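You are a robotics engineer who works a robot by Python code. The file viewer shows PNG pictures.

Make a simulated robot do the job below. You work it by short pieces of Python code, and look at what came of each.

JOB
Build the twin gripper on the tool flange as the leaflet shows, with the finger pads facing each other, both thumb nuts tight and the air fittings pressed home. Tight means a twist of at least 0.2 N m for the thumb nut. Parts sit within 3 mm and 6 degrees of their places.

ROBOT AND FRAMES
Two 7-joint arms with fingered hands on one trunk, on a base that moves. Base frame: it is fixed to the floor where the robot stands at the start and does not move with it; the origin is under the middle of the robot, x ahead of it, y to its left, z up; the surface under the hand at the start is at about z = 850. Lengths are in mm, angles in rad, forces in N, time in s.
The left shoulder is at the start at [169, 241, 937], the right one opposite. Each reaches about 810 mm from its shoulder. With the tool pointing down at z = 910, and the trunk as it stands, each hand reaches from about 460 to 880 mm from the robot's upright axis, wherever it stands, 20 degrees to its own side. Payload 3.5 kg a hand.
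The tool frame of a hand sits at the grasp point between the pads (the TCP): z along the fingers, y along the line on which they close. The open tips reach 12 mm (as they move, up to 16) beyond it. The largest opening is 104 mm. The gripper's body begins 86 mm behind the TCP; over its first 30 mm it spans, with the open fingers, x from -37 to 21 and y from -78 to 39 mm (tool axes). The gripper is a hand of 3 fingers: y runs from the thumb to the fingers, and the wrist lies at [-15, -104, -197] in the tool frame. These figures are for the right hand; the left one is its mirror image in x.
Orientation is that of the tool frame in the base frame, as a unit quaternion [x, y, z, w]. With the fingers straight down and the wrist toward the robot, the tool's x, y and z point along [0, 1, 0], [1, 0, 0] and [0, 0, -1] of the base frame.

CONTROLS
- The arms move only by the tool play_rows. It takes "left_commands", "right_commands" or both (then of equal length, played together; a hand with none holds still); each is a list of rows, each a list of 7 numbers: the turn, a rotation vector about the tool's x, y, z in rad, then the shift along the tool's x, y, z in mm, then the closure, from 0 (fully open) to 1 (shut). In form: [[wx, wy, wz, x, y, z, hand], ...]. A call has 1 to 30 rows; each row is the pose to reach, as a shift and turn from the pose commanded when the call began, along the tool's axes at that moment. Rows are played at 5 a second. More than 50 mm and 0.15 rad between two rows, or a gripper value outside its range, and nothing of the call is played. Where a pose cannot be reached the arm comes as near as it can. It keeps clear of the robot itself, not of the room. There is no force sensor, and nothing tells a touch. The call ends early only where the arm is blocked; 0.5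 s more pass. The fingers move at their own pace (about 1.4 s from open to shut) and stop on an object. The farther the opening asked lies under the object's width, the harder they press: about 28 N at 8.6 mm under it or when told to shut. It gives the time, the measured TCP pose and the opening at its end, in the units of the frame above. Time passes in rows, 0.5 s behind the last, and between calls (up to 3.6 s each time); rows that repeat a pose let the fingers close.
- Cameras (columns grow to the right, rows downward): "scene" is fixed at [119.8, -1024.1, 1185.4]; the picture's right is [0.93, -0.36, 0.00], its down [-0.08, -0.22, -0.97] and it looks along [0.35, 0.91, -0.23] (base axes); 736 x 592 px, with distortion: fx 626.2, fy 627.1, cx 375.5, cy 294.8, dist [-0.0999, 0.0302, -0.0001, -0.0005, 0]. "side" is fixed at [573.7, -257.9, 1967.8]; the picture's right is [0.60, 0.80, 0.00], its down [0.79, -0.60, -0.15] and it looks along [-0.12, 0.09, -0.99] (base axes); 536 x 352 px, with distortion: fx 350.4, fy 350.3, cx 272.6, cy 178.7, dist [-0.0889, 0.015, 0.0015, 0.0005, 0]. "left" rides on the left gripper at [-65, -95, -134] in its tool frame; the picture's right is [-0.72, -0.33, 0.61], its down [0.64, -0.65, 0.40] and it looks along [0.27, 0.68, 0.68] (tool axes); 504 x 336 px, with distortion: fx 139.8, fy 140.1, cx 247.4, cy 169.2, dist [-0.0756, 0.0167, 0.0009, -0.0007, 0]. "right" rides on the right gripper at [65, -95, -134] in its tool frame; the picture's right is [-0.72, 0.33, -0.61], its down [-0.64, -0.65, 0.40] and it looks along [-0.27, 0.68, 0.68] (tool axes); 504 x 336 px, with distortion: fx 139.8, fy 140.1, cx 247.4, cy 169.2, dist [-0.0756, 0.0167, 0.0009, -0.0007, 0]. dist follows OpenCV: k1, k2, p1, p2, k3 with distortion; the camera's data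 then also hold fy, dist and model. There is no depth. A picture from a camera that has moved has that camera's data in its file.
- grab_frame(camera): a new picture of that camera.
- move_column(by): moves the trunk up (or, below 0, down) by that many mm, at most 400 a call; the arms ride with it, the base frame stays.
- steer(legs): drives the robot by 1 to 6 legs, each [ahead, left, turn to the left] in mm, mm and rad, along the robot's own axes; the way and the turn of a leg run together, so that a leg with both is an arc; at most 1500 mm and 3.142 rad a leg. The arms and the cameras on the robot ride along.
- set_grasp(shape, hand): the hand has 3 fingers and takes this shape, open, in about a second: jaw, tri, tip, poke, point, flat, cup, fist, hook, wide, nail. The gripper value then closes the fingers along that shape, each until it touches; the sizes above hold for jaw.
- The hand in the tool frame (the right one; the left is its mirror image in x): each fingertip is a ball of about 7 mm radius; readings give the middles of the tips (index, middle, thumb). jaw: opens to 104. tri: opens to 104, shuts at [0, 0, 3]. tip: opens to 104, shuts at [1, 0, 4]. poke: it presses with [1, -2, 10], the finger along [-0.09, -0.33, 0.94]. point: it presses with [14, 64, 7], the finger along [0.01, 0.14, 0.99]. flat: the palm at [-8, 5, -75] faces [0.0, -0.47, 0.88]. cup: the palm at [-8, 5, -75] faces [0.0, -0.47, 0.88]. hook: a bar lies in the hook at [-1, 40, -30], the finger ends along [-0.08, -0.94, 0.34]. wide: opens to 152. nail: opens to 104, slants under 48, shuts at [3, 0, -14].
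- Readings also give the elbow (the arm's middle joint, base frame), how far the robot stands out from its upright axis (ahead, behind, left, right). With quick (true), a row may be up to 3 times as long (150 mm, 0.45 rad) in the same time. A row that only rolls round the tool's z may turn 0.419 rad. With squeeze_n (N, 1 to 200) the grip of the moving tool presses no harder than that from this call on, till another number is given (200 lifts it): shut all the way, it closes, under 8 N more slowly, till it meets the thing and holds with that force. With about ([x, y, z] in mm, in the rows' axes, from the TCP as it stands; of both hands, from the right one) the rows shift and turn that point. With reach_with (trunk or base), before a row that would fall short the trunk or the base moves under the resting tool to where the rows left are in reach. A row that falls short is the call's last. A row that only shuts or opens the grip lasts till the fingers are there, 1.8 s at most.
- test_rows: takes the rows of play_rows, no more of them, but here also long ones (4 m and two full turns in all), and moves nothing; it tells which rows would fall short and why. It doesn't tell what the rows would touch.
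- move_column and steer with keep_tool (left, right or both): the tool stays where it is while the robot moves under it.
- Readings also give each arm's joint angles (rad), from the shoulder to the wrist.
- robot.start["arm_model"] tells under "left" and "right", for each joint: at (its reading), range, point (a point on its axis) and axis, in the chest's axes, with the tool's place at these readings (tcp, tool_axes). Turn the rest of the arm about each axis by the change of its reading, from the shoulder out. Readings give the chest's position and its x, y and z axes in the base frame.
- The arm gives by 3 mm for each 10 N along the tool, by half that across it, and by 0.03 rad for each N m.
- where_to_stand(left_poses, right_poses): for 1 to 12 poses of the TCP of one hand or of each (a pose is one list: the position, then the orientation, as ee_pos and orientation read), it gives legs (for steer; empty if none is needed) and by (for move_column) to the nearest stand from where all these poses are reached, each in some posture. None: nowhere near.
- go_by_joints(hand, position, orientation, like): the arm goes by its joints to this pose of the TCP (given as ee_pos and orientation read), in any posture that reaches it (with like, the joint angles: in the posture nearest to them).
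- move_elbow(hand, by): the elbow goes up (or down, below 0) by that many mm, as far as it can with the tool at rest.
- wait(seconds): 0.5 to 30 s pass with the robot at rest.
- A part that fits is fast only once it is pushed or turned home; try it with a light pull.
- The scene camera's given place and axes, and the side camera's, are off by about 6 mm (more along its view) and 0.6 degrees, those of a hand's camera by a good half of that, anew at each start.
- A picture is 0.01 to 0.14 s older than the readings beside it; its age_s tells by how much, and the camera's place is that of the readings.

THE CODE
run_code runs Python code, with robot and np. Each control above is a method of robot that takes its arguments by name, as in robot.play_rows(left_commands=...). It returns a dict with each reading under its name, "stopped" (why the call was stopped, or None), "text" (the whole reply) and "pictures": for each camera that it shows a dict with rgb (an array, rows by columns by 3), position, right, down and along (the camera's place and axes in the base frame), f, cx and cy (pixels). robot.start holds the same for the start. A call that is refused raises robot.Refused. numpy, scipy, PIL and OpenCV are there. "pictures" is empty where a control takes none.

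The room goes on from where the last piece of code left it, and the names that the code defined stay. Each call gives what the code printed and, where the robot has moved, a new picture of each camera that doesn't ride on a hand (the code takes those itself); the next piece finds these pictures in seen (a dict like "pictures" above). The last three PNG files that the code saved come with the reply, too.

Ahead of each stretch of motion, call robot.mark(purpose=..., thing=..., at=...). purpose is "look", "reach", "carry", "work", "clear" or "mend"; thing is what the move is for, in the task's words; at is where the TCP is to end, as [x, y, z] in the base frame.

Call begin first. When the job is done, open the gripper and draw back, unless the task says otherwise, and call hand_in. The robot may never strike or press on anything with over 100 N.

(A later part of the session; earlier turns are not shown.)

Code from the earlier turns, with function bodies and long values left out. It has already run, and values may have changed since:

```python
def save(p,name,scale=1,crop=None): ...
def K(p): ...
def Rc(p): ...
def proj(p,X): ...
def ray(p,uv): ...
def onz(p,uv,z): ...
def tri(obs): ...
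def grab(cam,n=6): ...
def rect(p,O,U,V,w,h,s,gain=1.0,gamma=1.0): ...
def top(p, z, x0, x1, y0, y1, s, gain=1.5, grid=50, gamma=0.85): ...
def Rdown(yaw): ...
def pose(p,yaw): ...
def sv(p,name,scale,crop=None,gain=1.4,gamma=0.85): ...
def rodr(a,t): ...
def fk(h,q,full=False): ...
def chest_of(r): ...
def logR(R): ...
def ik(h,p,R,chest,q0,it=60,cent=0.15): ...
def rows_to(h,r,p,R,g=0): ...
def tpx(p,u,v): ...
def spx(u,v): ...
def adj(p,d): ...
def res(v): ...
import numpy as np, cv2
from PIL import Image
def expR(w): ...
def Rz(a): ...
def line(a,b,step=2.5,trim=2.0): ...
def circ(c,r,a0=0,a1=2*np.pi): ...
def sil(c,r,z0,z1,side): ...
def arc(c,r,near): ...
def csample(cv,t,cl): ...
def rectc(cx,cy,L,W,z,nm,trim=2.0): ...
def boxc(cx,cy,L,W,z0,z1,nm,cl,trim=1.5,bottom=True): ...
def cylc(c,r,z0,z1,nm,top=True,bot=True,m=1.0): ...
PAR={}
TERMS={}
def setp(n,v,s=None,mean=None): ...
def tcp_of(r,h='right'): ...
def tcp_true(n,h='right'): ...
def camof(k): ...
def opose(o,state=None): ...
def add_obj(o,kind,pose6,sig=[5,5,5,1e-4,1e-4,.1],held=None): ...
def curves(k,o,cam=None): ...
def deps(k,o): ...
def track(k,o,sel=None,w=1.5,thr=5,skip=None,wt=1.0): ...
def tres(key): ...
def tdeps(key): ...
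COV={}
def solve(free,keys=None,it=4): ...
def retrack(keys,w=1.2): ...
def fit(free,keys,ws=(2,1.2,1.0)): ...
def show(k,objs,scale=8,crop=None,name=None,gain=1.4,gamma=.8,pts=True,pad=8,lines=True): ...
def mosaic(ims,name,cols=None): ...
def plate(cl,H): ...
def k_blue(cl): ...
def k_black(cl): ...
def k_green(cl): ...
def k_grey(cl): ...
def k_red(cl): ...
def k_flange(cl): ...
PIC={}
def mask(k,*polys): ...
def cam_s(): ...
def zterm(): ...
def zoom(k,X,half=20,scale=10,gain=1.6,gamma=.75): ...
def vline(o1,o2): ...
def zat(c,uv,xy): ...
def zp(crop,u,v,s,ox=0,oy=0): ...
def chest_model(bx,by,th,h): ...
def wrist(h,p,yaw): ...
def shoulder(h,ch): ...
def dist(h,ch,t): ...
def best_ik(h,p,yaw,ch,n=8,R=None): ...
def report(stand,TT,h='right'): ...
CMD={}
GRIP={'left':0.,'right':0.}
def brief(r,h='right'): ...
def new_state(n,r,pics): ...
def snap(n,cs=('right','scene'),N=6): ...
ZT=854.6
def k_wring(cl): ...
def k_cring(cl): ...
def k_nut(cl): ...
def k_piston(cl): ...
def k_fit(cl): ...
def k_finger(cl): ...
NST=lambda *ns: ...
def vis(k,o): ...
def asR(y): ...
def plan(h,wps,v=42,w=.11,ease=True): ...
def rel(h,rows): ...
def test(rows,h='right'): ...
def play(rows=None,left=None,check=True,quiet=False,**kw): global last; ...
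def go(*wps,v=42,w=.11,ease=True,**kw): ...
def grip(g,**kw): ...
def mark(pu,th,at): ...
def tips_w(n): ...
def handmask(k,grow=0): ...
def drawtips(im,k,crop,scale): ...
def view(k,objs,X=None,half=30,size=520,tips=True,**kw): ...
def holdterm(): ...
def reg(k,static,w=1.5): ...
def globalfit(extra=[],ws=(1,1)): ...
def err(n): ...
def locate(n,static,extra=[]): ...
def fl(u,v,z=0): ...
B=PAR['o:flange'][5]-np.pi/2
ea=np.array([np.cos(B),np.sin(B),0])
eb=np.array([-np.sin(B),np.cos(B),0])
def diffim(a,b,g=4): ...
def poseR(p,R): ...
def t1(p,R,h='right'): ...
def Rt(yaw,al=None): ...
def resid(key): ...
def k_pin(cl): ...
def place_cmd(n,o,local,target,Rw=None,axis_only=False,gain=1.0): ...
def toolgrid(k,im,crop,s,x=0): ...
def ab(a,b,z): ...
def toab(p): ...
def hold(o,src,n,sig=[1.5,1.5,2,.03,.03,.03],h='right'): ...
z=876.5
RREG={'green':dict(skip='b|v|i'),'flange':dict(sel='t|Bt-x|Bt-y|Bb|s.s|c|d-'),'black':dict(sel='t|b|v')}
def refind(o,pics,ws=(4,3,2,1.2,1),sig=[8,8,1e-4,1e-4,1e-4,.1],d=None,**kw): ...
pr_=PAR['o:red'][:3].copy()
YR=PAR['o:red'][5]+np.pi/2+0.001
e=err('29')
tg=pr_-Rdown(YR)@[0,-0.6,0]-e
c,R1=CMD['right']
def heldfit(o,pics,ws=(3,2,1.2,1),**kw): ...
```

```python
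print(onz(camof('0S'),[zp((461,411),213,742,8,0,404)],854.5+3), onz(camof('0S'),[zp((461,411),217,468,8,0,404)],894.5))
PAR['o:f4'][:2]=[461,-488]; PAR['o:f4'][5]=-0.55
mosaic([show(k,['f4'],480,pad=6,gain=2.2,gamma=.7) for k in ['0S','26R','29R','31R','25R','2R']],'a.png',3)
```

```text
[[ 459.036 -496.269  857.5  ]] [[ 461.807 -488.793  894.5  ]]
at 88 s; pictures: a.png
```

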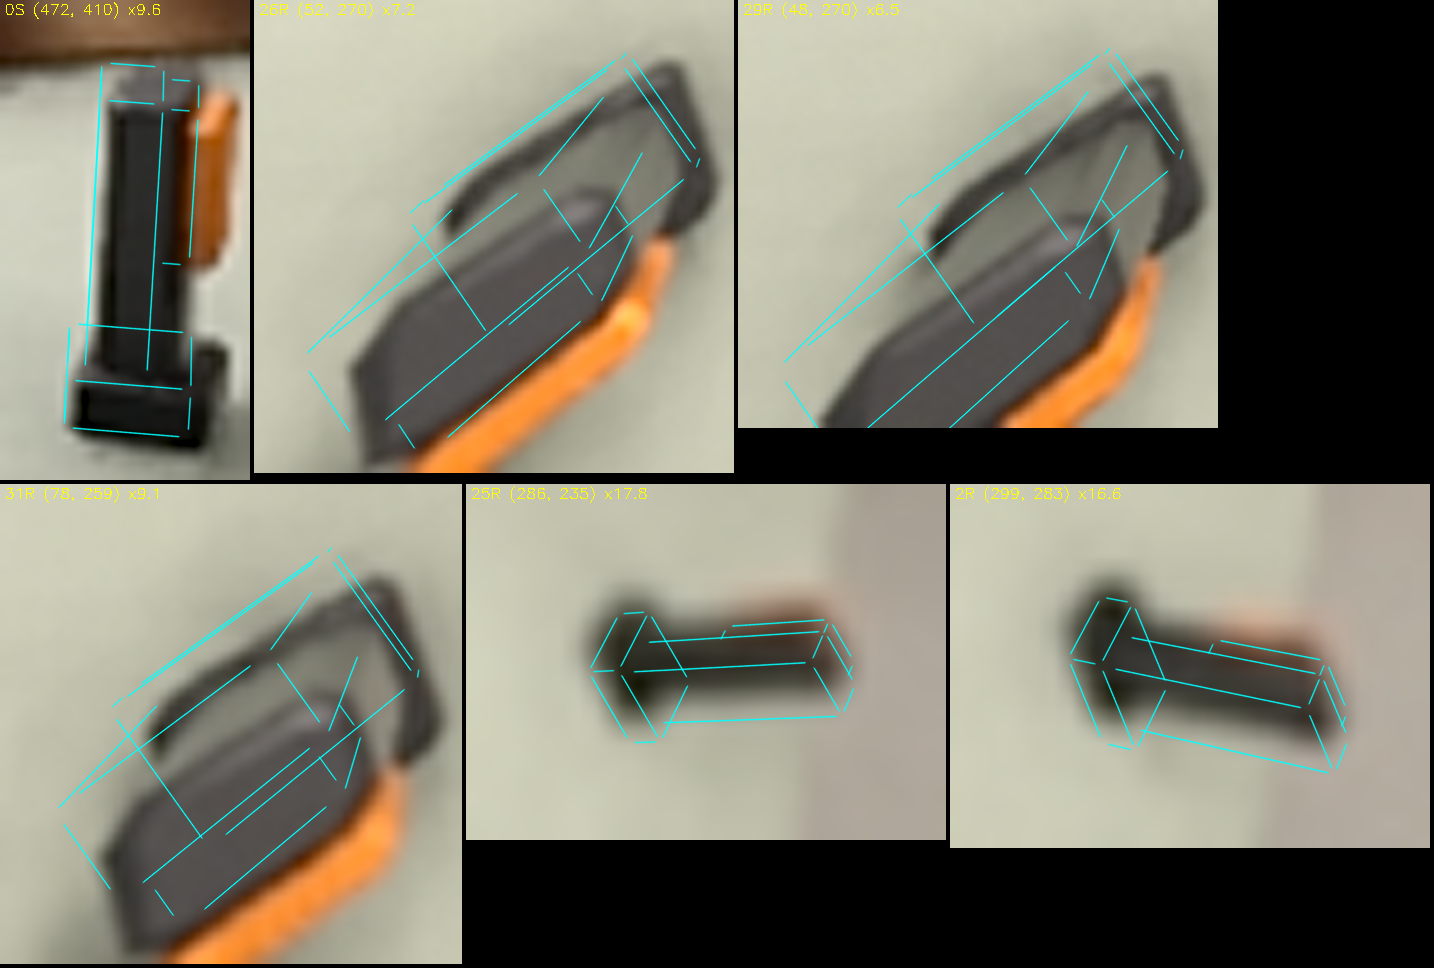

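```python
c,R1=CMD['right']; tg=ab(482,-385,864.0); mark('mend','red cover (as a scoop for the fallen dowel pin)',tg)
go((c+[-10,-5,35],YR-0.1),(ab(500,-375,935),B+0.25),(tg+[0,0,45],B),(tg+[0,0,8],B,None,14),(tg,B,None,4),v=36,w=.13); snap('32')
grip(0.38); go((tg+[0,0,20],B,None,12),(tg+[0,10,70],B,None,30),ease=False); snap('33',('right','scene','side'))
sv(PIC['33R'],'a.png',2.5)
```

```text
t=92.3 stop=None pos=[ 390.  -477.3  864.7] yaw=-0.213 tilt=[0.005 0.004] gap=50.1 tips=[[9.1, 31.9, 3.2], [-8.1, 31.9, 4.1], [0.1, -33.8, 3.5]]
  q=[1.632, 1.51, -2.018, 2.264, 0.517, -0.939, 1.393] elbow=[93.0, -635.9, 1174.7] chest=[29.0, -99.0, 1195.3] base=[-18.1, -97.9, -0.001]
  read-cmd=[1.  1.4 0.7] rot=[ 0.004 -0.005  0.002]
  TEXT: right joints allow a turn about the tool's z of: [1.92, -0.524]
state 32 est-cmd [0.2  1.1  0.98] [ 0.002 -0.004  0.003]
t=93.5 stop=None pos=[ 389.9 -477.3  865.2] yaw=-0.213 tilt=[0.005 0.004] gap=63.8 tips=[[9.3, 39.1, 4.1], [-9.0, 38.5, 3.9], [0.5, -39.5, 2.7]]
  q=[1.634, 1.51, -2.018, 2.264, 0.518, -0.941, 1.391] elbow=[90.3, -637.2, 1175.9] chest=[29.0, -98.9, 1195.4] base=[-18.1, -97.9, -0.001]
  read-cmd=[0.9 1.4 1.2] rot=[ 0.004 -0.005  0.002]
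  TEXT: right joints allow a turn about the tool's z of: [1.92, -0.524]
t=94.7 stop=None pos=[ 389.5 -467.1  935.4] yaw=-0.213 tilt=[0.005 0.004] gap=64.9 tips=[[9.3, 39.1, 4.1], [-9.0, 38.5, 3.9], [0.6, -41.8, 3.4]]
  q=[1.742, 1.567, -1.861, 2.374, 0.77, -1.108, 1.236] elbow=[80.2, -643.1, 1184.4] chest=[29.0, -98.8, 1195.4] base=[-18.1, -97.9, -0.001]
  read-cmd=[0.5 1.6 1.4] rot=[ 0.004 -0.005  0.002]
  TEXT: right joints allow a turn about the tool's z of: [1.745, -4.014]
state 33 est-cmd [0.28 1.68 1.47] [ 0.003 -0.004  0.002]
at 95 s; pictures: scene, side, a.png
```

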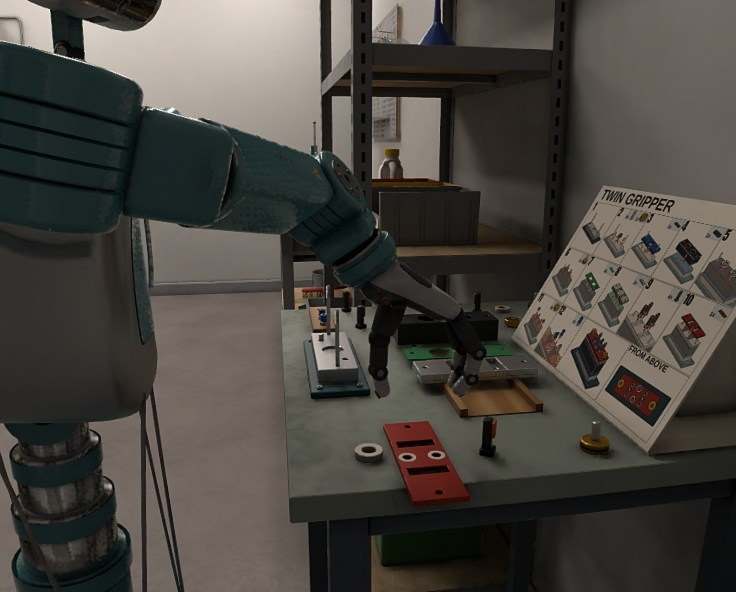

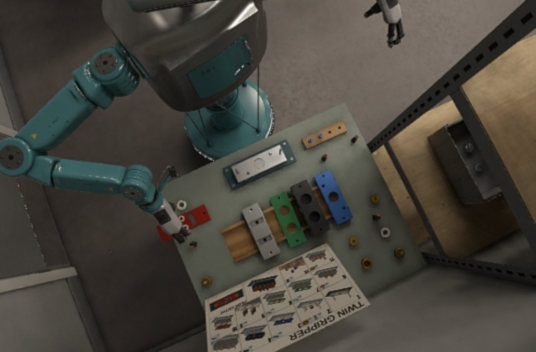

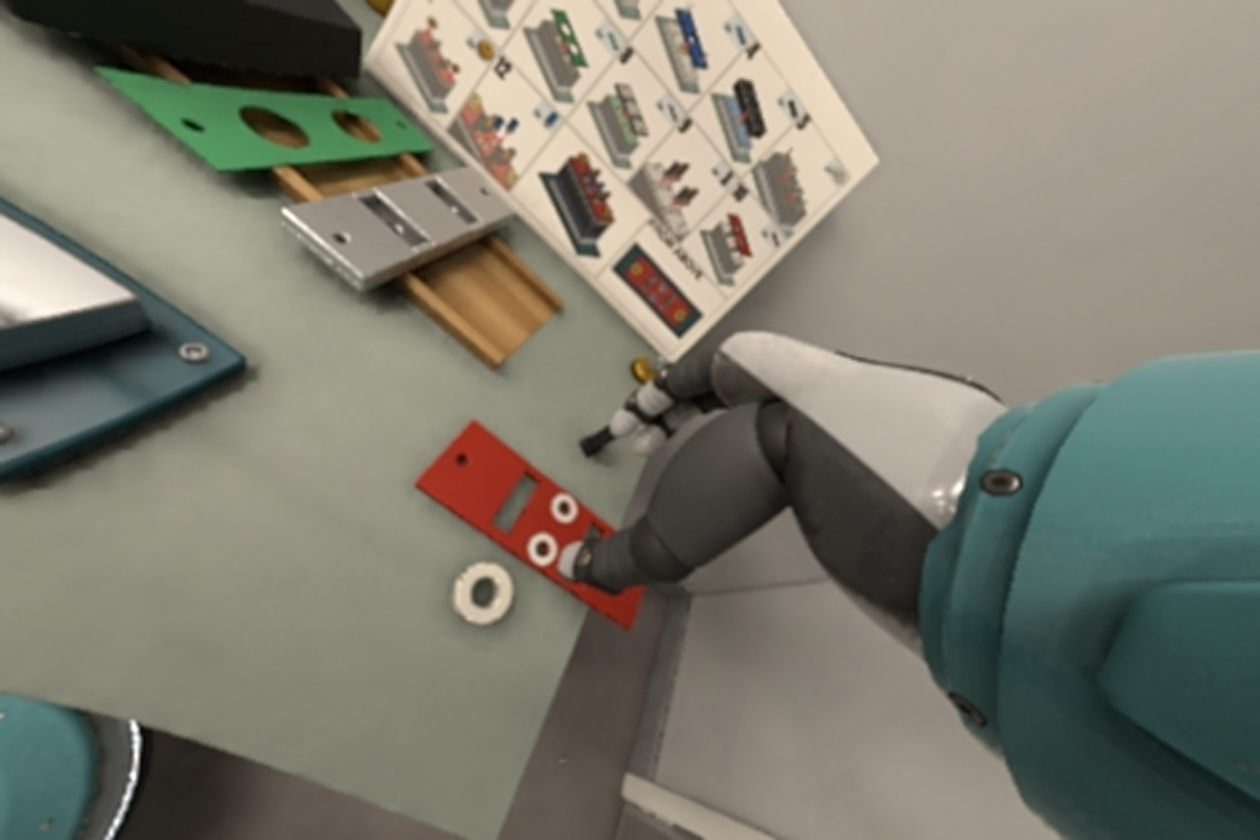

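```python
locate('33',{'flange':dict(sel='t-x|Bt-x|Bt-y|Bb|t-y'),'green':dict(skip='b|v|i'),'grey':dict(skip='b|v|i')})
print('floor pin',tri([(camof('33R'),np.array([563,761])/2.5-.3),(camof('33D'),(110.4,252.2))]))
PAR['o:red'][:]=np.r_[ab(482,-385,ZT+5.3),0,0,B+np.pi/2]; refind('red',['33R','33S'],sig=[8,8,1,1e-4,1e-4,.1],skip='i|b|v')
pg=PAR['o:green'][:3].copy(); YG=PAR['o:green'][5]; mark('mend','gasket (as a scoop for the fallen dowel pin)',pg)
last=robot.set_grasp(shape='tip',hand='right'); GRIP['right']=0.
tg=pg-4*eb+0.5*ea-[0,0.8,0]; tg[2]=868.6-1.2
go((ab(560,-200,945),B,0.56),(tg+[0,0,40],YG),(tg+[0,0,16],YG,None,12),v=40); snap('34'); 
GREG={'green':dict(skip='b|v|i'),'black':dict(sel='t|b|v'),'blue':dict(sel='t-x|h-|d-'),'grey':dict(skip='b|v|i'),'flange':dict(sel='Bt-y|Bt\\+x|t-y')}
locate('34',GREG)
mosaic([view('34R',['green','black'],half=50,size=750,pts=False),view('34S',['green'],half=45,size=750,pts=False)],'a.png')
```

```text
true 33 [ 390.05 -467.16  935.27] true-cmd [1.01 1.58 1.27] [ 0.003 -0.005  0.004] n [ 0.73 -0.1  -0.19] sd [0.14 0.12 0.22]
floor pin (array([  126.043, -1083.659,   -11.499]), [4.9, 4.9])
red [ 388.82  -476.901  858.134    0.       0.       1.362] [ 481.4 -383.3  858.1] [0.05 0.07 0.05 0.   0.   0.  ]
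t=98.5 stop=None pos=[ 579.3 -206.   884.1] yaw=-0.241 tilt=[-0.    -0.003] gap=45.8 tips=[[0.1, 28.6, 3.9], [-9.2, -4.9, -46.6], [0.1, -31.0, 3.3]]
  q=[1.6, 0.386, -1.791, 1.503, 0.812, -1.246, 1.581] elbow=[335.0, -425.3, 1156.8] chest=[28.7, -98.9, 1196.3] base=[-18.1, -97.9, -0.001]
  read-cmd=[-0.   2.2  0.7] rot=[-0.003  0.     0.003]
  TEXT: right joints allow a turn about the tool's z of: [1.222, -0.873]
state 34 est-cmd [0.22 1.84 0.76] [-0.003 -0.001  0.003]
true 34 [ 580.01 -205.67  884.81] true-cmd [0.67 2.52 1.41] [-0.002 -0.002  0.004] n [0.45 0.68 0.65] sd [0.03 0.04 0.06]
at 99 s; pictures: scene, side, a.png
```

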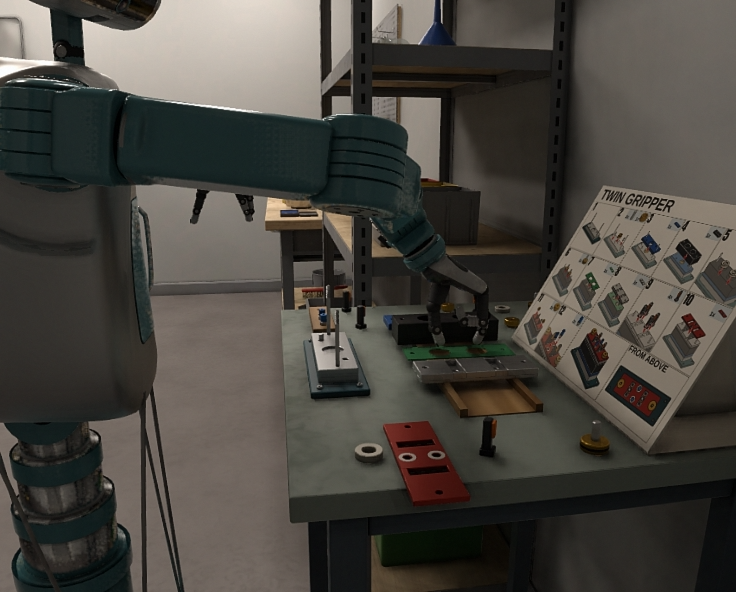

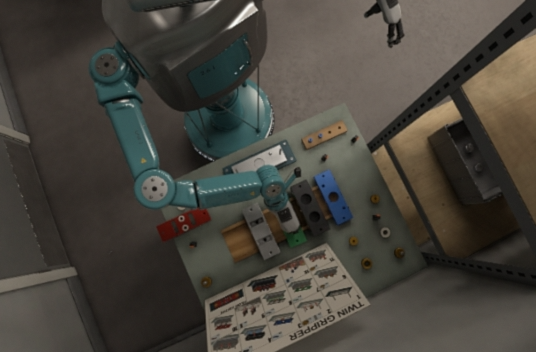

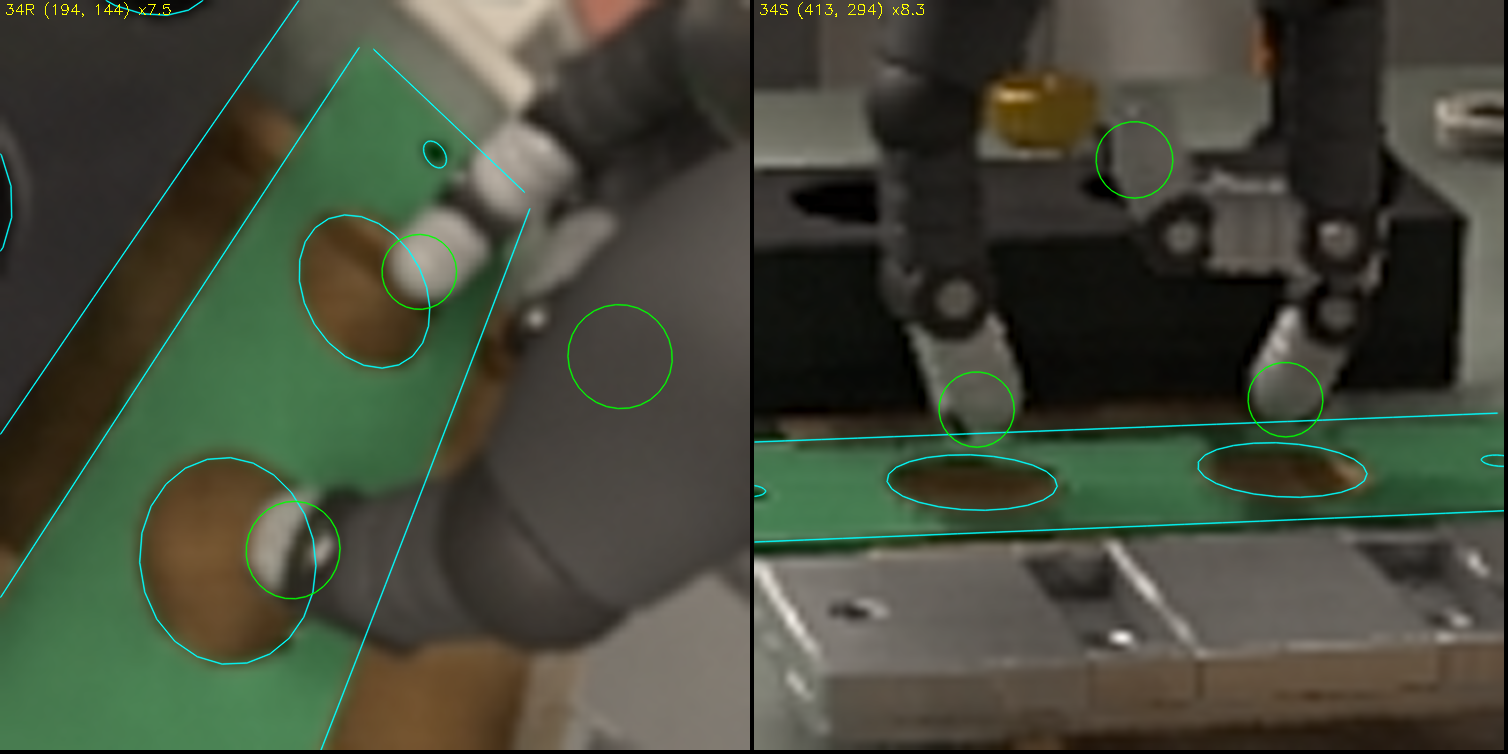

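```python
ZT=853.5
c,R1=CMD['right']; lo=c+[0,0,-16.2]-2*eb
go((lo,R1,None,6),(lo-17.5*eb,R1,None,4),(lo-14*eb+[0,0,6],R1,None,5),(lo-14*eb+[0,0,55],Rdown(B+0.2),None,20),ease=False); snap('35')
GREG2={k:v for k,v in GREG.items() if k!='green'}; locate('35',GREG2)
refind('green',['35R','35S'],d=np.r_[-12.5*eb,0,0,0],skip='i|b|v')
mosaic([show('35R',['green','grey'],750),show('35S',['green','grey'],750)],'a.png')
```

```text
t=101.3 stop=None pos=[ 577.2 -222.4  924. ] yaw=-0.011 tilt=[ 0.004 -0.001] gap=45.8 tips=[[0.1, 28.6, 3.9], [-9.2, -4.9, -46.6], [0.1, -31.0, 3.3]]
  q=[1.7, 0.52, -1.798, 1.625, 0.899, -1.119, 1.346] elbow=[325.6, -467.9, 1184.4] chest=[28.8, -98.9, 1196.1] base=[-18.1, -97.9, -0.001]
  read-cmd=[1.3 1.4 1.8] rot=[-0.001 -0.004  0.003]
  TEXT: right joints allow a turn about the tool's z of: [1.745, -1.92]
state 35 est-cmd [0.24 1.33 2.2 ] [-0.002 -0.005  0.003]
true 35 [ 576.43 -221.65  924.36] true-cmd [0.5  2.18 2.16] [-0.002 -0.007  0.002] n [ 0.25  0.85 -0.04] sd [0.06 0.08 0.07]
green [ 577.65  -213.528  866.428    0.       0.      -0.224] [609.9 -85.7 866.4] [0.07 0.06 0.   0.   0.   0.  ]
at 101 s; pictures: scene, side, a.png
```

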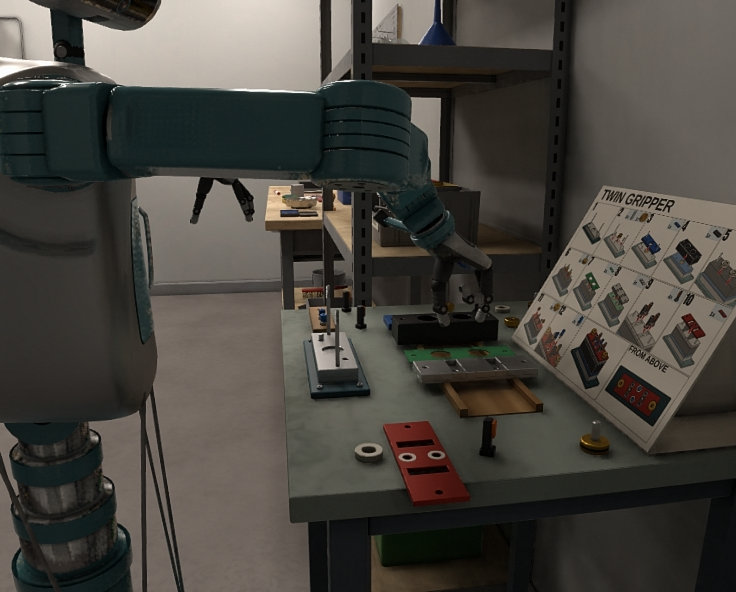

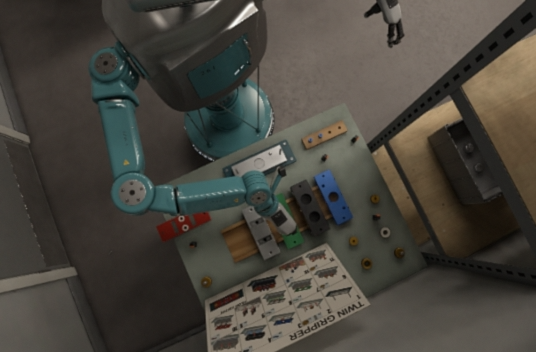

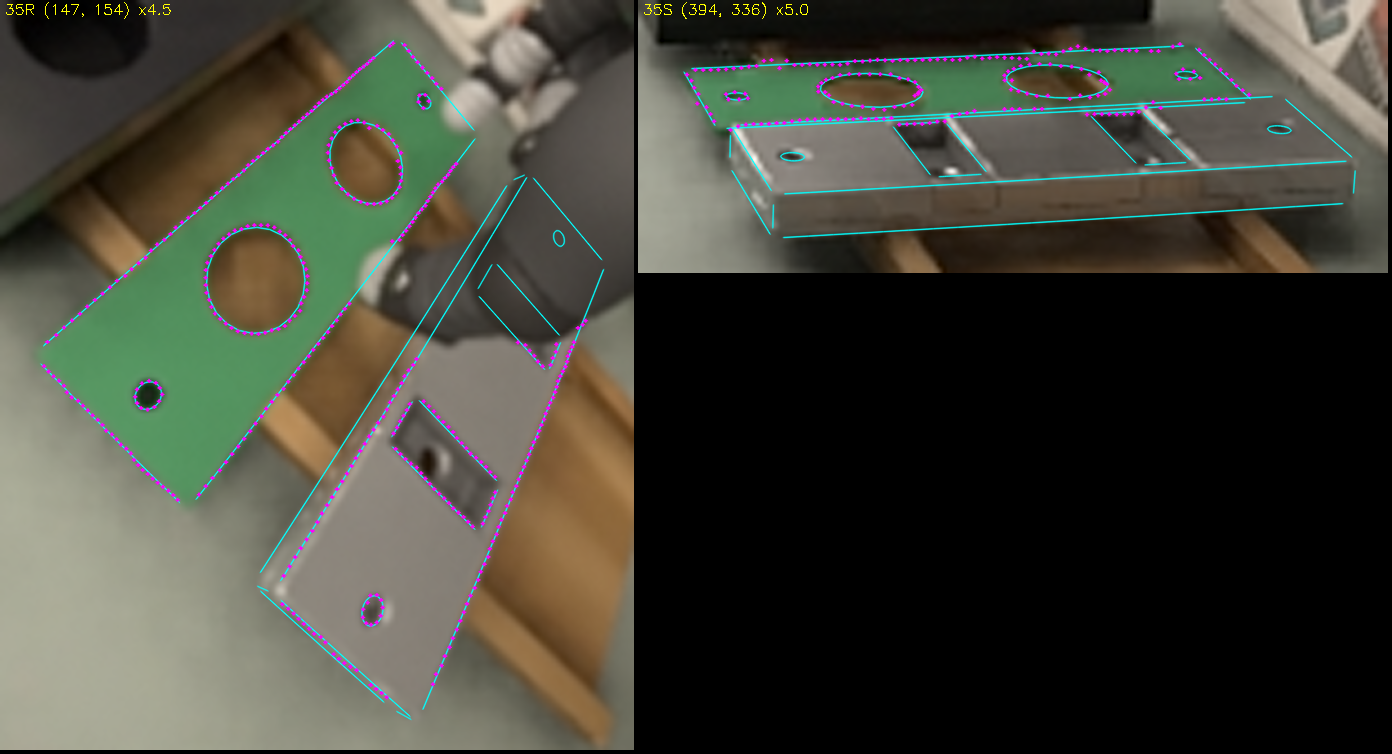

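```python
def Rax(y,z): y=np.array(y,float);z=np.array(z,float); z/=np.linalg.norm(z); y=y-z*(y@z); y/=np.linalg.norm(y); return np.array([np.cross(y,z),y,z]).T
RLH=Rax([0,0,-1],[0,-1,0]); HOV=np.array([410,-170,1040.])
def wd(rows,h):
    ch=chest_of(last); s=shoulder(h,ch); return np.array([np.linalg.norm(p+R@[15 if h=='left' else -15,-104,-197]-s) for p,R,g in rows]).round()
def wpos(rows,h): return np.array([p+R@[15 if h=='left' else -15,-104,-197] for p,R,g in rows]).round()
R0l=CMD['left'][1]; Rm=expR(logR(RLH@R0l.T)*.5)@R0l
GRIP['left']=0.
ll_=plan('left',[([385,200,1050],Rm,0.62),([410,-25,1040],RLH)],v=40,w=.12); print(len(ll_),wd(ll_,'left'),test(ll_,'left')); print(wpos(ll_,'left')[::3])
ch=chest_of(last); q=np.array(last['left_joint angles'])
for p,R,g in ll_[::3]+[ll_[-1]]:
    q,e,m,pts=ik('left',p,R,ch,q,30,.05); print(q.round(2),round(e,1),pts[3].round())
```

```text
19 [271. 278. 287. 298. 310. 323. 336. 348. 360. 366. 367. 366. 366. 364. 362. 359. 356. 353. 351.] True
[[ 207.  360. 1221.]
 [ 271.  335. 1242.]
 [ 329.  318. 1249.]
 [ 376.  300. 1242.]
 [ 394.  261. 1213.]
 [ 400.  216. 1177.]
 [ 395.  172. 1144.]]
[ 1.61  2.06 -1.39  2.38  1.46 -1.02  0.42] 0.0 [ -67.  421. 1210.]
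[ 1.5   1.79 -1.2   2.27  1.58 -1.25  0.81] 0.0 [  13.  442. 1212.]
[ 1.45  1.55 -1.11  2.11  1.71 -1.42  1.13] 0.0 [  83.  442. 1198.]
[ 1.46  1.37 -1.13  1.98  1.84 -1.47  1.42] 0.0 [ 135.  432. 1185.]
[ 1.41  1.25 -1.15  1.99  1.94 -1.35  1.76] 0.0 [ 167.  419. 1170.]
[ 1.32  1.13 -1.16  2.02  1.99 -1.15  2.09] 0.0 [ 194.  404. 1147.]
[ 1.26  1.03 -1.19  2.05  1.96 -0.93  2.36] 0.0 [ 215.  386. 1125.]
[ 1.25  1.03 -1.19  2.05  1.96 -0.93  2.36] 0.0 [ 215.  386. 1124.]
at 101 s; pictures: scene, side
```

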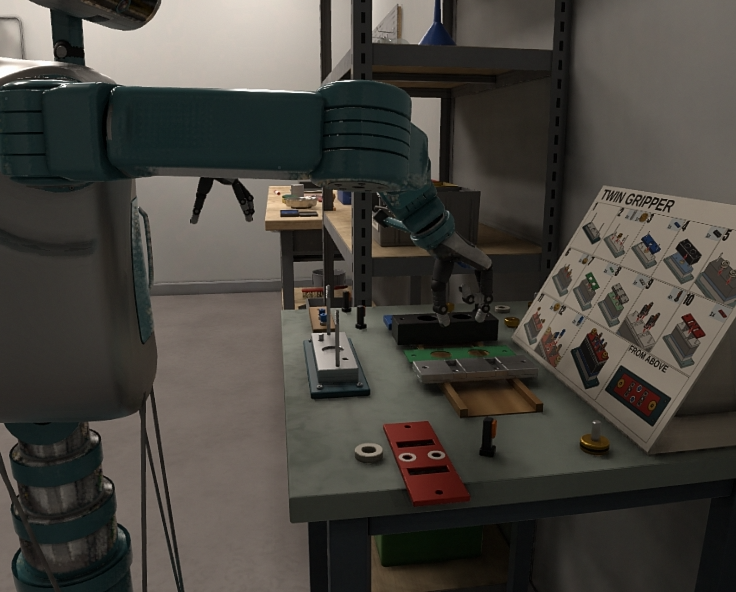

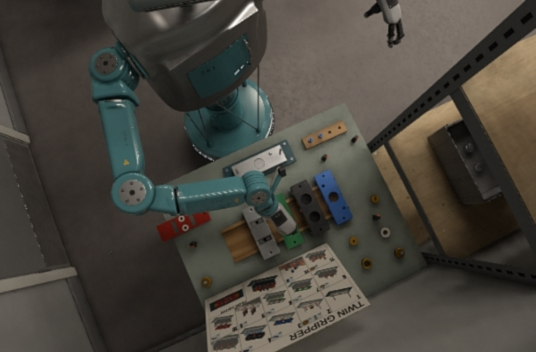

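```python
def chest2(h):
    pit=np.interp(h,[-40,0,250],np.radians([27.5,24.8,7.8])); return np.array([355*np.sin(pit)+1,0,945.5+h]),expR([0,pit,0])
def Vpose(h,M,th,L=161.):
    s=1 if h=='left' else -1
    z=np.array([0,-s*np.sin(th),-np.cos(th)]); R=Rax([0,s,0],z); return np.array(M,float)-L*z,R
def simpath(h,q,seq,n=6):
    for (p0,R0_,h0),(p1,R1,h1) in zip(seq[:-1],seq[1:]):
        for t in np.linspace(0,1,n+1)[1:]:
            q,e,m,pts=ik(h,p0+(p1-p0)*t,expR(logR(R1@R0_.T)*t)@R0_,chest2(h0+(h1-h0)*t),q,25,.05)
        print(h,p1.round(),q.round(2),'err',round(e,1),'elbow',pts[3].round(),'d',np.linalg.norm(pts[5]-pts[1]).round())
    return q
off=np.array([18.,98,0])
for h,th,q0,start in [('left',.72,q,(np.array([410,-97,1040.])+off,RLH,250)),('right',.6,None,(ab(481,-456,856)+off,Rax([0,0,-1],eb),250))]:
    if q0 is None:
        o=best_ik('right',start[0],0,chest2(250),8,R=start[1]); print([(round(x[0],2),x[1].round(2),x[2].round()) for x in o[:4]]); q0=o[0][1]
        mid=[(start[0]+[0,0,150],start[1],250)]
    else: mid=[]
    seq=[start]+mid+[Vpose(h,[480,0,900],th)+(250,),Vpose(h,[480,0,600],th)+(-40,),Vpose(h,[400,0,250],th)+(-40,),Vpose(h,[300,0,50],th)+(-40,),Vpose(h,[280,0,0],th)+(-40,)]
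    simpath(h,q0,seq)
```

```text
left [ 480.  106. 1021.] [ 1.91  0.64 -1.68  1.8   1.76 -1.48  2.71] err 0.0 elbow [ 323.  399. 1241.] d 407.0
left [480. 106. 721.] [ 2.32  0.78 -1.71  2.27  1.76 -1.42  3.  ] err 14.4 elbow [410. 432. 956.] d 297.0
left [400. 106. 371.] [ 0.41  0.44 -0.73  1.93  0.33 -1.52  2.37] err 0.0 elbow [185. 352. 615.] d 378.0
left [300. 106. 171.] [ 0.19  0.04 -0.39  1.1  -0.01 -0.79  1.96] err 0.0 elbow [121. 241. 600.] d 525.0
left [280. 106. 121.] [ 0.34 -0.05 -0.34  0.62 -0.05 -0.48  1.94] err 0.0 elbow [169. 216. 595.] d 570.0
[(np.float64(0.46), array([ 0.2 ,  1.1 , -0.16,  1.04,  2.09, -1.55,  1.2 ]), array([ 106., -507., 1054.])), (np.float64(0.45), array([ 0.2 ,  1.1 , -0.15,  1.04,  2.09, -1.55,  1.21]), array([ 106., -507., 1053.])), (np.float64(0.45), array([ 0.2 ,  1.1 , -0.15,  1.04,  2.09, -1.55,  1.21]), array([ 106., -507., 1053.])), (np.float64(0.45), array([ 0.19,  1.09, -0.14,  1.04,  2.08, -1.56,  1.21]), array([ 106., -506., 1052.]))]
right [ 391. -450. 1006.] [-0.11  1.28  0.35  1.37  2.2  -1.65  1.55] err 0.0 elbow [  76. -532. 1111.] d 486.0
right [ 480.  -91. 1033.] [-0.99  2.57  1.19  1.74  1.92 -1.39  2.72] err 62.7 elbow [ 315. -383. 1299.] d 418.0
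right [480. -91. 733.] [-0.45  2.57  1.1   2.2   1.97 -1.23  3.  ] err 13.3 elbow [ 404. -383. 1046.] d 314.0
right [400. -91. 383.] [-1.15  2.57  1.03  2.09  0.84 -1.31  3.  ] err 355.2 elbow [ 448. -384.  865.] d 342.0
right [300. -91. 183.] [-1.15  2.57  0.97  2.07  0.56 -1.61  3.  ] err 745.0 elbow [ 447. -385.  864.] d 345.0
right [280. -91. 133.] [-1.15  2.57  0.97  2.06  0.53 -1.69  3.  ] err 831.9 elbow [ 447. -385.  864.] d 347.0
at 101 s; pictures: none, as the robot has not moved
```

```python
last=robot.set_grasp(shape='jaw',hand='right'); GRIP['right']=0.
last=robot.set_grasp(shape='tri',hand='left')
pg=PAR['o:green'][:3].copy(); YG=PAR['o:green'][5]+np.pi/2; mark('mend','gasket (as a scoop for the fallen dowel pin)',pg)
GX=np.array([-1.5,0.3,0]); tg=pg-Rdown(YG)@GX-[0.8,0.8,0]; tg[2]=866.3-1.8
rr_=plan('right',[(tg+[0,0,62],YG-0.15,0.40),(tg+[0,0,24],YG,None,12)],w=.1)
play(rr_,ll_,squeeze_n=200); brief(last,'left'); snap('36',('right','scene','left'))
BREG={'black':dict(sel='t|b|v'),'flange':dict(sel='t|Bt-x|Bt-y|Bb|s.s|c|d-'),'grey':dict(skip='b|v|i'),'green':dict(skip='b|v|i')}
locate('36',BREG)
mosaic([view('36R',['green','black','grey'],half=60,size=750,pts=False),view('36S',['green'],half=55,size=750,pts=False)],'a.png'); sv(PIC['36L'],'b.png',2)
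```

```text
t=108.2 stop=None pos=[ 576.2 -213.7  890.1] yaw=1.348 tilt=[0.    0.004] gap=61.6 tips=[[5.4, 37.9, 4.7], [-10.6, 37.8, 4.1], [0.7, -39.5, 2.0]]
  q=[1.501, 0.469, -1.566, 1.061, 1.976, -0.965, -0.953] elbow=[322.8, -448.4, 1137.5] chest=[28.9, -99.1, 1195.5] base=[-18.1, -97.9, -0.001]
  read-cmd=[0.9 0.6 1.6] rot=[ 0.004 -0.     0.002]
  TEXT: left joints allow a turn about the tool's z of: [6.283, -1.571] | right joints allow a turn about the tool's z of: [0.524, -0.349]
t=108.2 stop=None pos=[ 409.9  -24.  1042.5] yaw=0.785 tilt=[ 0. -1.] gap=40.6 tips=[[-9.4, 27.3, 4.0], [9.3, 27.1, 4.4], [0.4, -27.8, 3.1]]
  q=[1.463, 1.056, -1.438, 2.053, 2.063, -0.826, 2.302] elbow=[218.2, 387.6, 1154.2] chest=[28.9, -99.1, 1195.5] base=[-18.1, -97.9, -0.001]
  read-cmd=[-0.1  1.   2.5] rot=[ 0.003 -0.003 -0.   ]
  TEXT: left joints allow a turn about the tool's z of: [6.283, -1.571] | right joints allow a turn about the tool's z of: [0.524, -0.349]
state 36 est-cmd [0.66 0.89 1.33] [ 0.005 -0.002  0.   ]
true 36 [ 575.35 -212.3   889.62] true-cmd [0.02 1.99 1.12] [ 0.006 -0.001  0.003] n [-0.64  1.1  -0.21] sd [0.03 0.03 0.05]
at 108 s; pictures: scene, side, a.png, b.png
```

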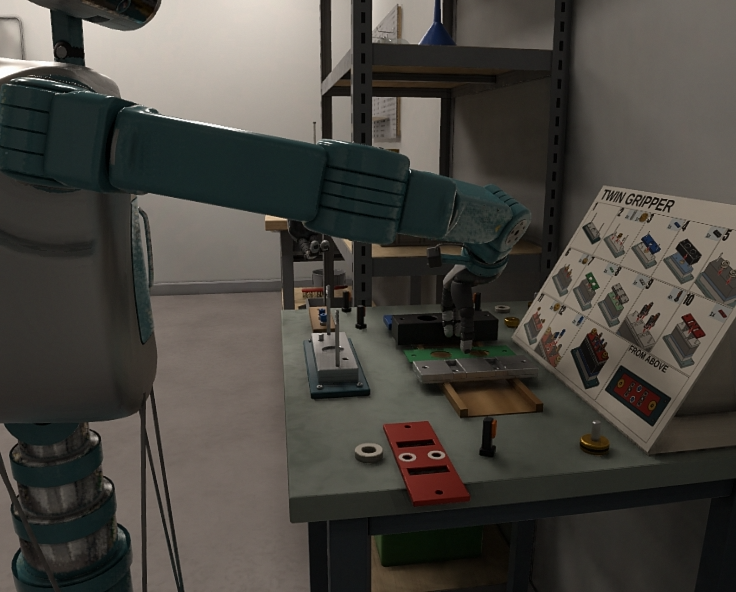

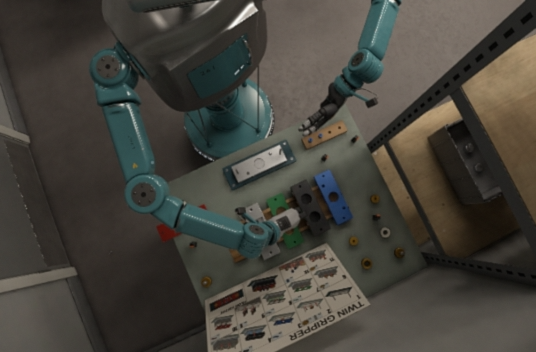

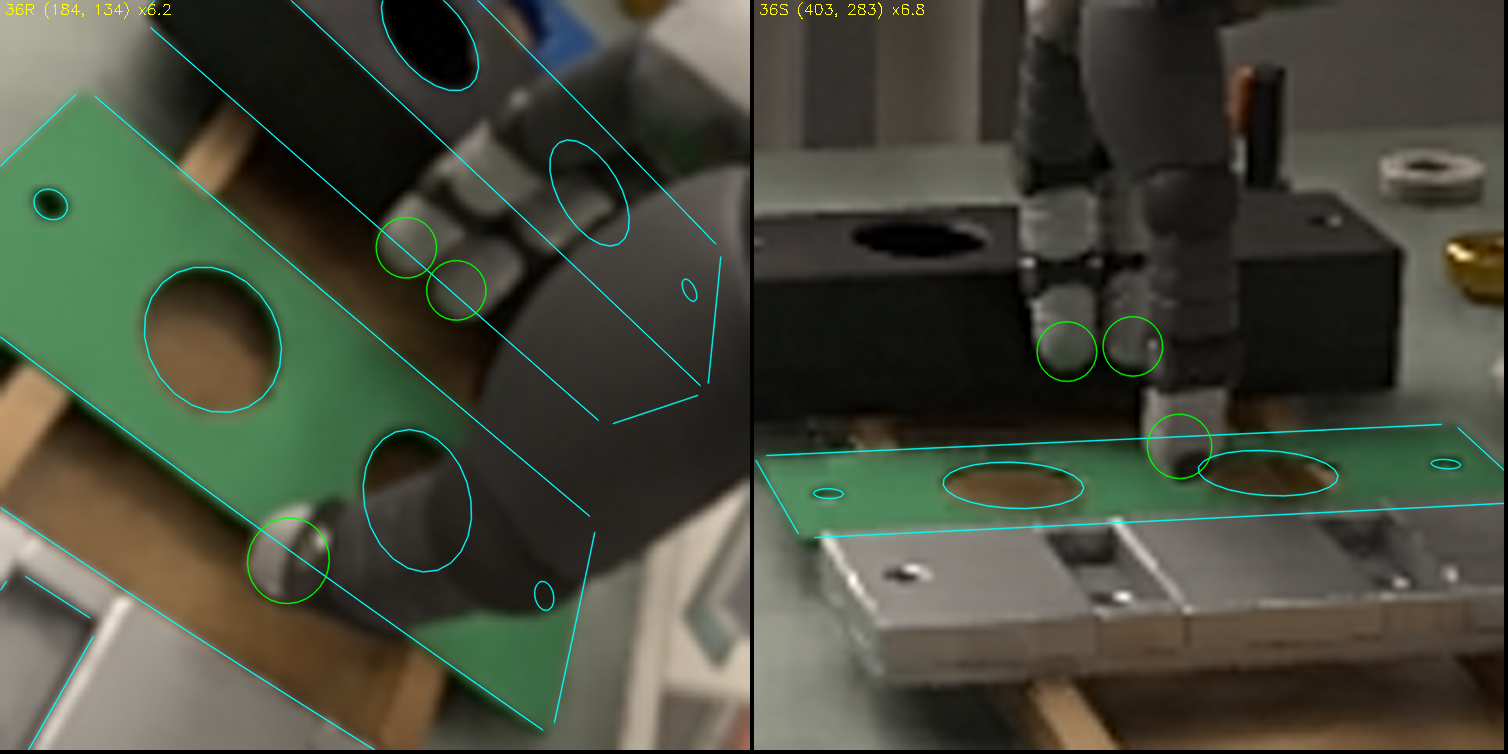

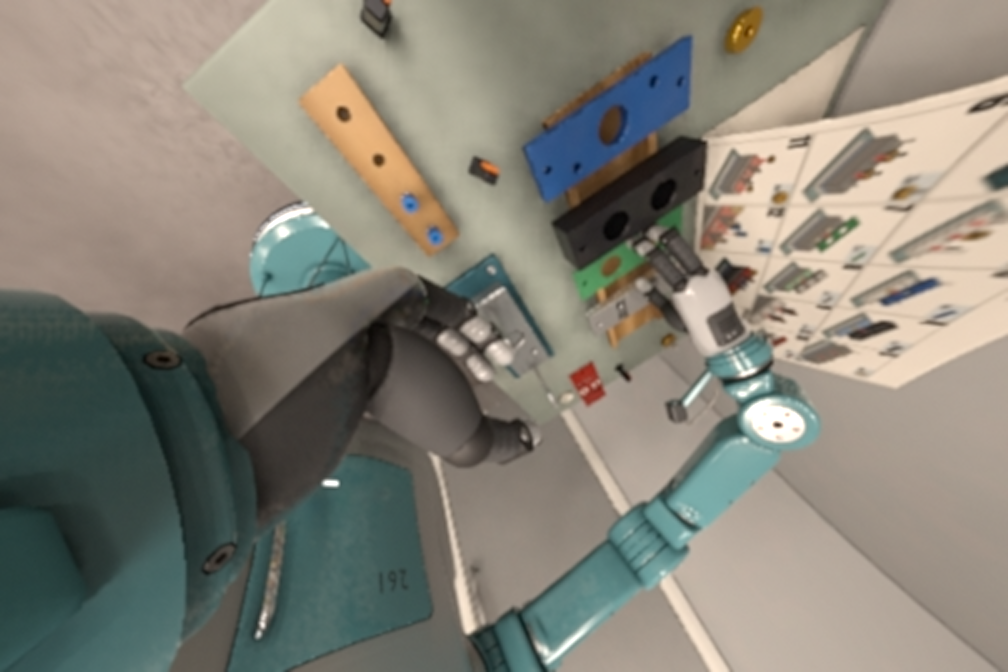

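```python
e=err('36'); tg=pg-Rdown(YG)@[-1.5,0.6,0]-e; tg[2]=866.3-1.5
go((tg+[0,0,10],YG,None,7),(tg,YG,None,4),ease=False); snap('37'); locate('37',{k:v for k,v in BREG.items() if k!='green'})
tp,tR=tcp_true('37'); print('gasket in tool',tR.T@(pg-[0,0,.9]-tp))
```

```text
t=109.6 stop=None pos=[ 577.5 -214.7  866.7] yaw=1.346 tilt=[0.001 0.008] gap=62.3 tips=[[5.4, 37.9, 4.7], [-10.2, 38.7, 4.3], [0.7, -39.5, 2.0]]
  q=[1.452, 0.449, -1.55, 1.009, 1.974, -0.949, -1.004] elbow=[322.9, -443.6, 1122.3] chest=[28.9, -99.0, 1195.5] base=[-18.1, -97.9, -0.001]
  read-cmd=[1.5 1.1 1.9] rot=[ 0.008 -0.001 -0.   ]
  TEXT: right joints allow a turn about the tool's z of: [0.524, -0.349]
state 37 est-cmd [1.55 0.91 1.92] [ 0.007 -0.002 -0.002]
true 37 [ 576.92 -214.26  865.82] true-cmd [0.89 1.51 1.02] [0.008 0.004 0.002] n [-0.66  0.6  -0.9 ] sd [0.03 0.04 0.05]
gasket in tool [-0.553  0.869  0.297]
at 110 s; pictures: scene, side
```

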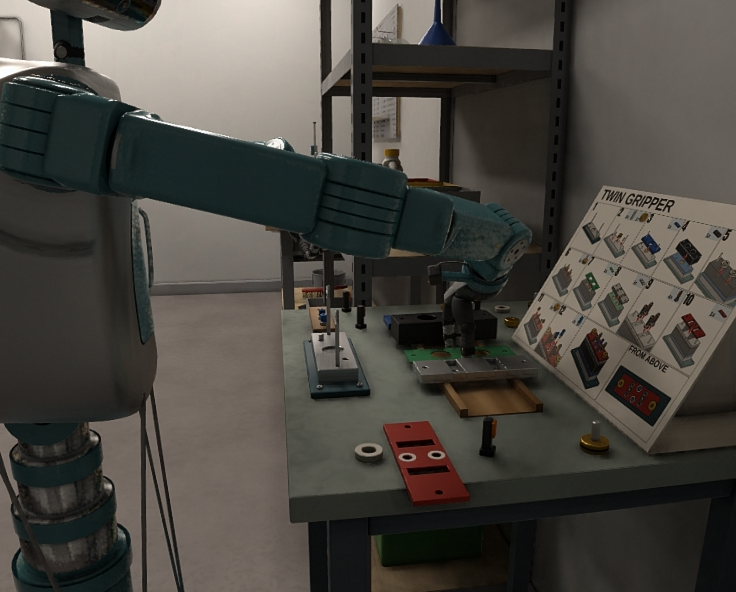

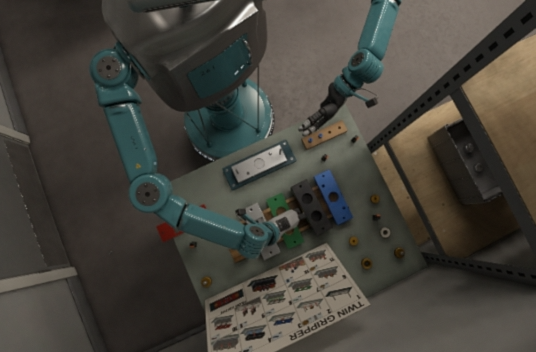

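```python
c,R1=CMD['right']
play([(c,R1,1.)]*3,check=False,squeeze_n=5)
go((c+[0,0,6],R1,None,3),(c+[0,0,45],R1,None,13),ease=False); snap('38'); locate('38',{k:v for k,v in BREG.items() if k!='green'})
hold('hgr','green','37',sig=[2,2,3,.06,.06,.04]); heldfit('hgr',['38R','38S'],skip='i')
mosaic([show('38R',['hgr'],750),show('38S',['hgr'],750)],'a.png')
```

```text
t=110.9 stop=None pos=[ 576.8 -214.3  865.5] yaw=1.348 tilt=[0.    0.002] gap=51.0 tips=[[6.5, 32.4, 4.2], [-11.1, 33.3, 4.5], [0.2, -34.2, 3.1]]
  q=[1.454, 0.445, -1.553, 1.007, 1.97, -0.951, -1.002] elbow=[322.1, -445.3, 1122.2] chest=[29.0, -98.9, 1195.5] base=[-18.1, -97.9, -0.001]
  read-cmd=[0.8 1.5 0.7] rot=[ 0.002 -0.     0.002]
  TEXT: right joints allow a turn about the tool's z of: [0.524, -0.349]
t=112.4 stop=None pos=[ 576.  -214.5  910.2] yaw=1.348 tilt=[ 0.002 -0.   ] gap=22.2 tips=[[5.8, 15.7, 3.8], [-11.3, 18.1, 3.8], [0.7, -18.9, 2.9]]
  q=[1.525, 0.48, -1.532, 1.082, 1.953, -1.007, -0.918] elbow=[325.5, -454.4, 1143.5] chest=[29.0, -98.9, 1195.5] base=[-18.1, -97.9, -0.001]
  read-cmd=[-0.   1.3  0.4] rot=[-0.    -0.002  0.002]
  TEXT: right joints allow a turn about the tool's z of: [2.967, -0.524]
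state 38 est-cmd [0.99 0.82 0.41] [ 0.002 -0.003  0.   ]
true 38 [ 576.57 -214.15  910.42] true-cmd [0.54 1.61 0.62] [ 0.003 -0.001  0.   ] n [-0.45  0.8   0.21] sd [0.04 0.08 0.08]
hgr [ 0.547  0.875  0.603 -0.007 -0.006 -0.002]
hgr [ 0.179  1.111  0.289 -0.003 -0.025 -0.022] [0.298 0.247 0.162 0.004 0.003 0.005]
at 113 s; pictures: scene, side, a.png
```

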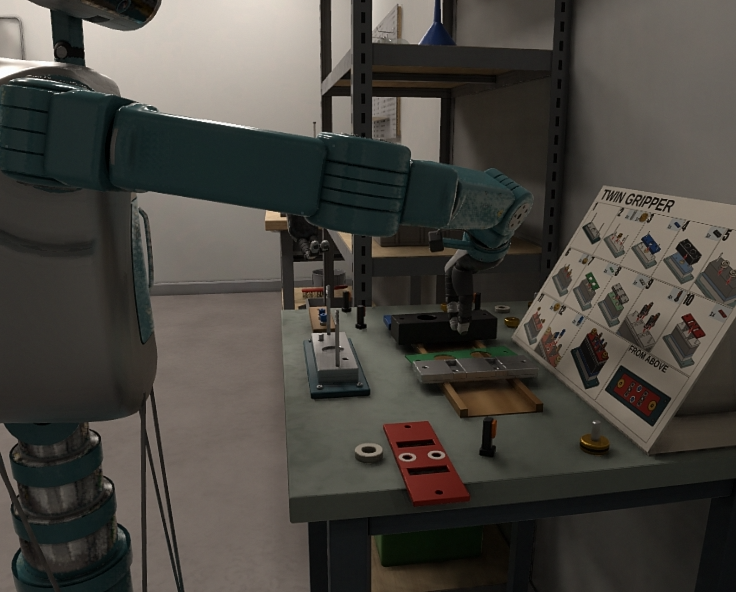

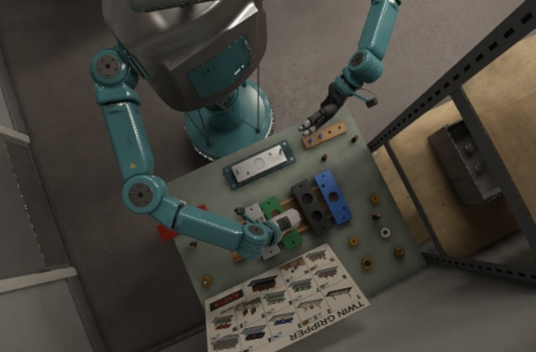

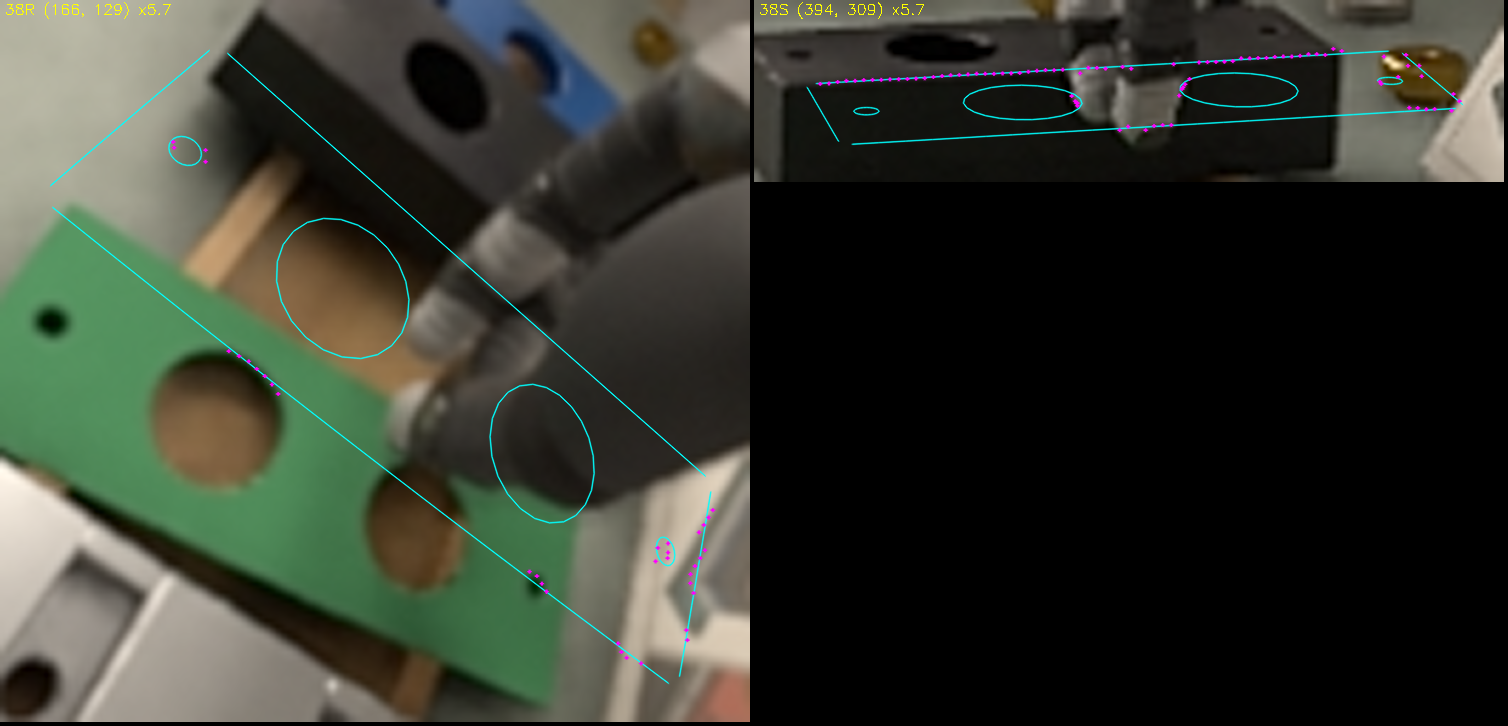

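```python
print(list(PIC.keys())[-12:])
Image.fromarray(sv(PIC['38S'],None,1.6)).save('a.png')
Image.fromarray(sv(PIC['38R'],None,2.4)).save('b.png')
```

```text
['33D', '34R', '34S', '35R', '35S', '36R', '36S', '36L', '37R', '37S', '38R', '38S']
at 113 s; pictures: a.png, b.png
```

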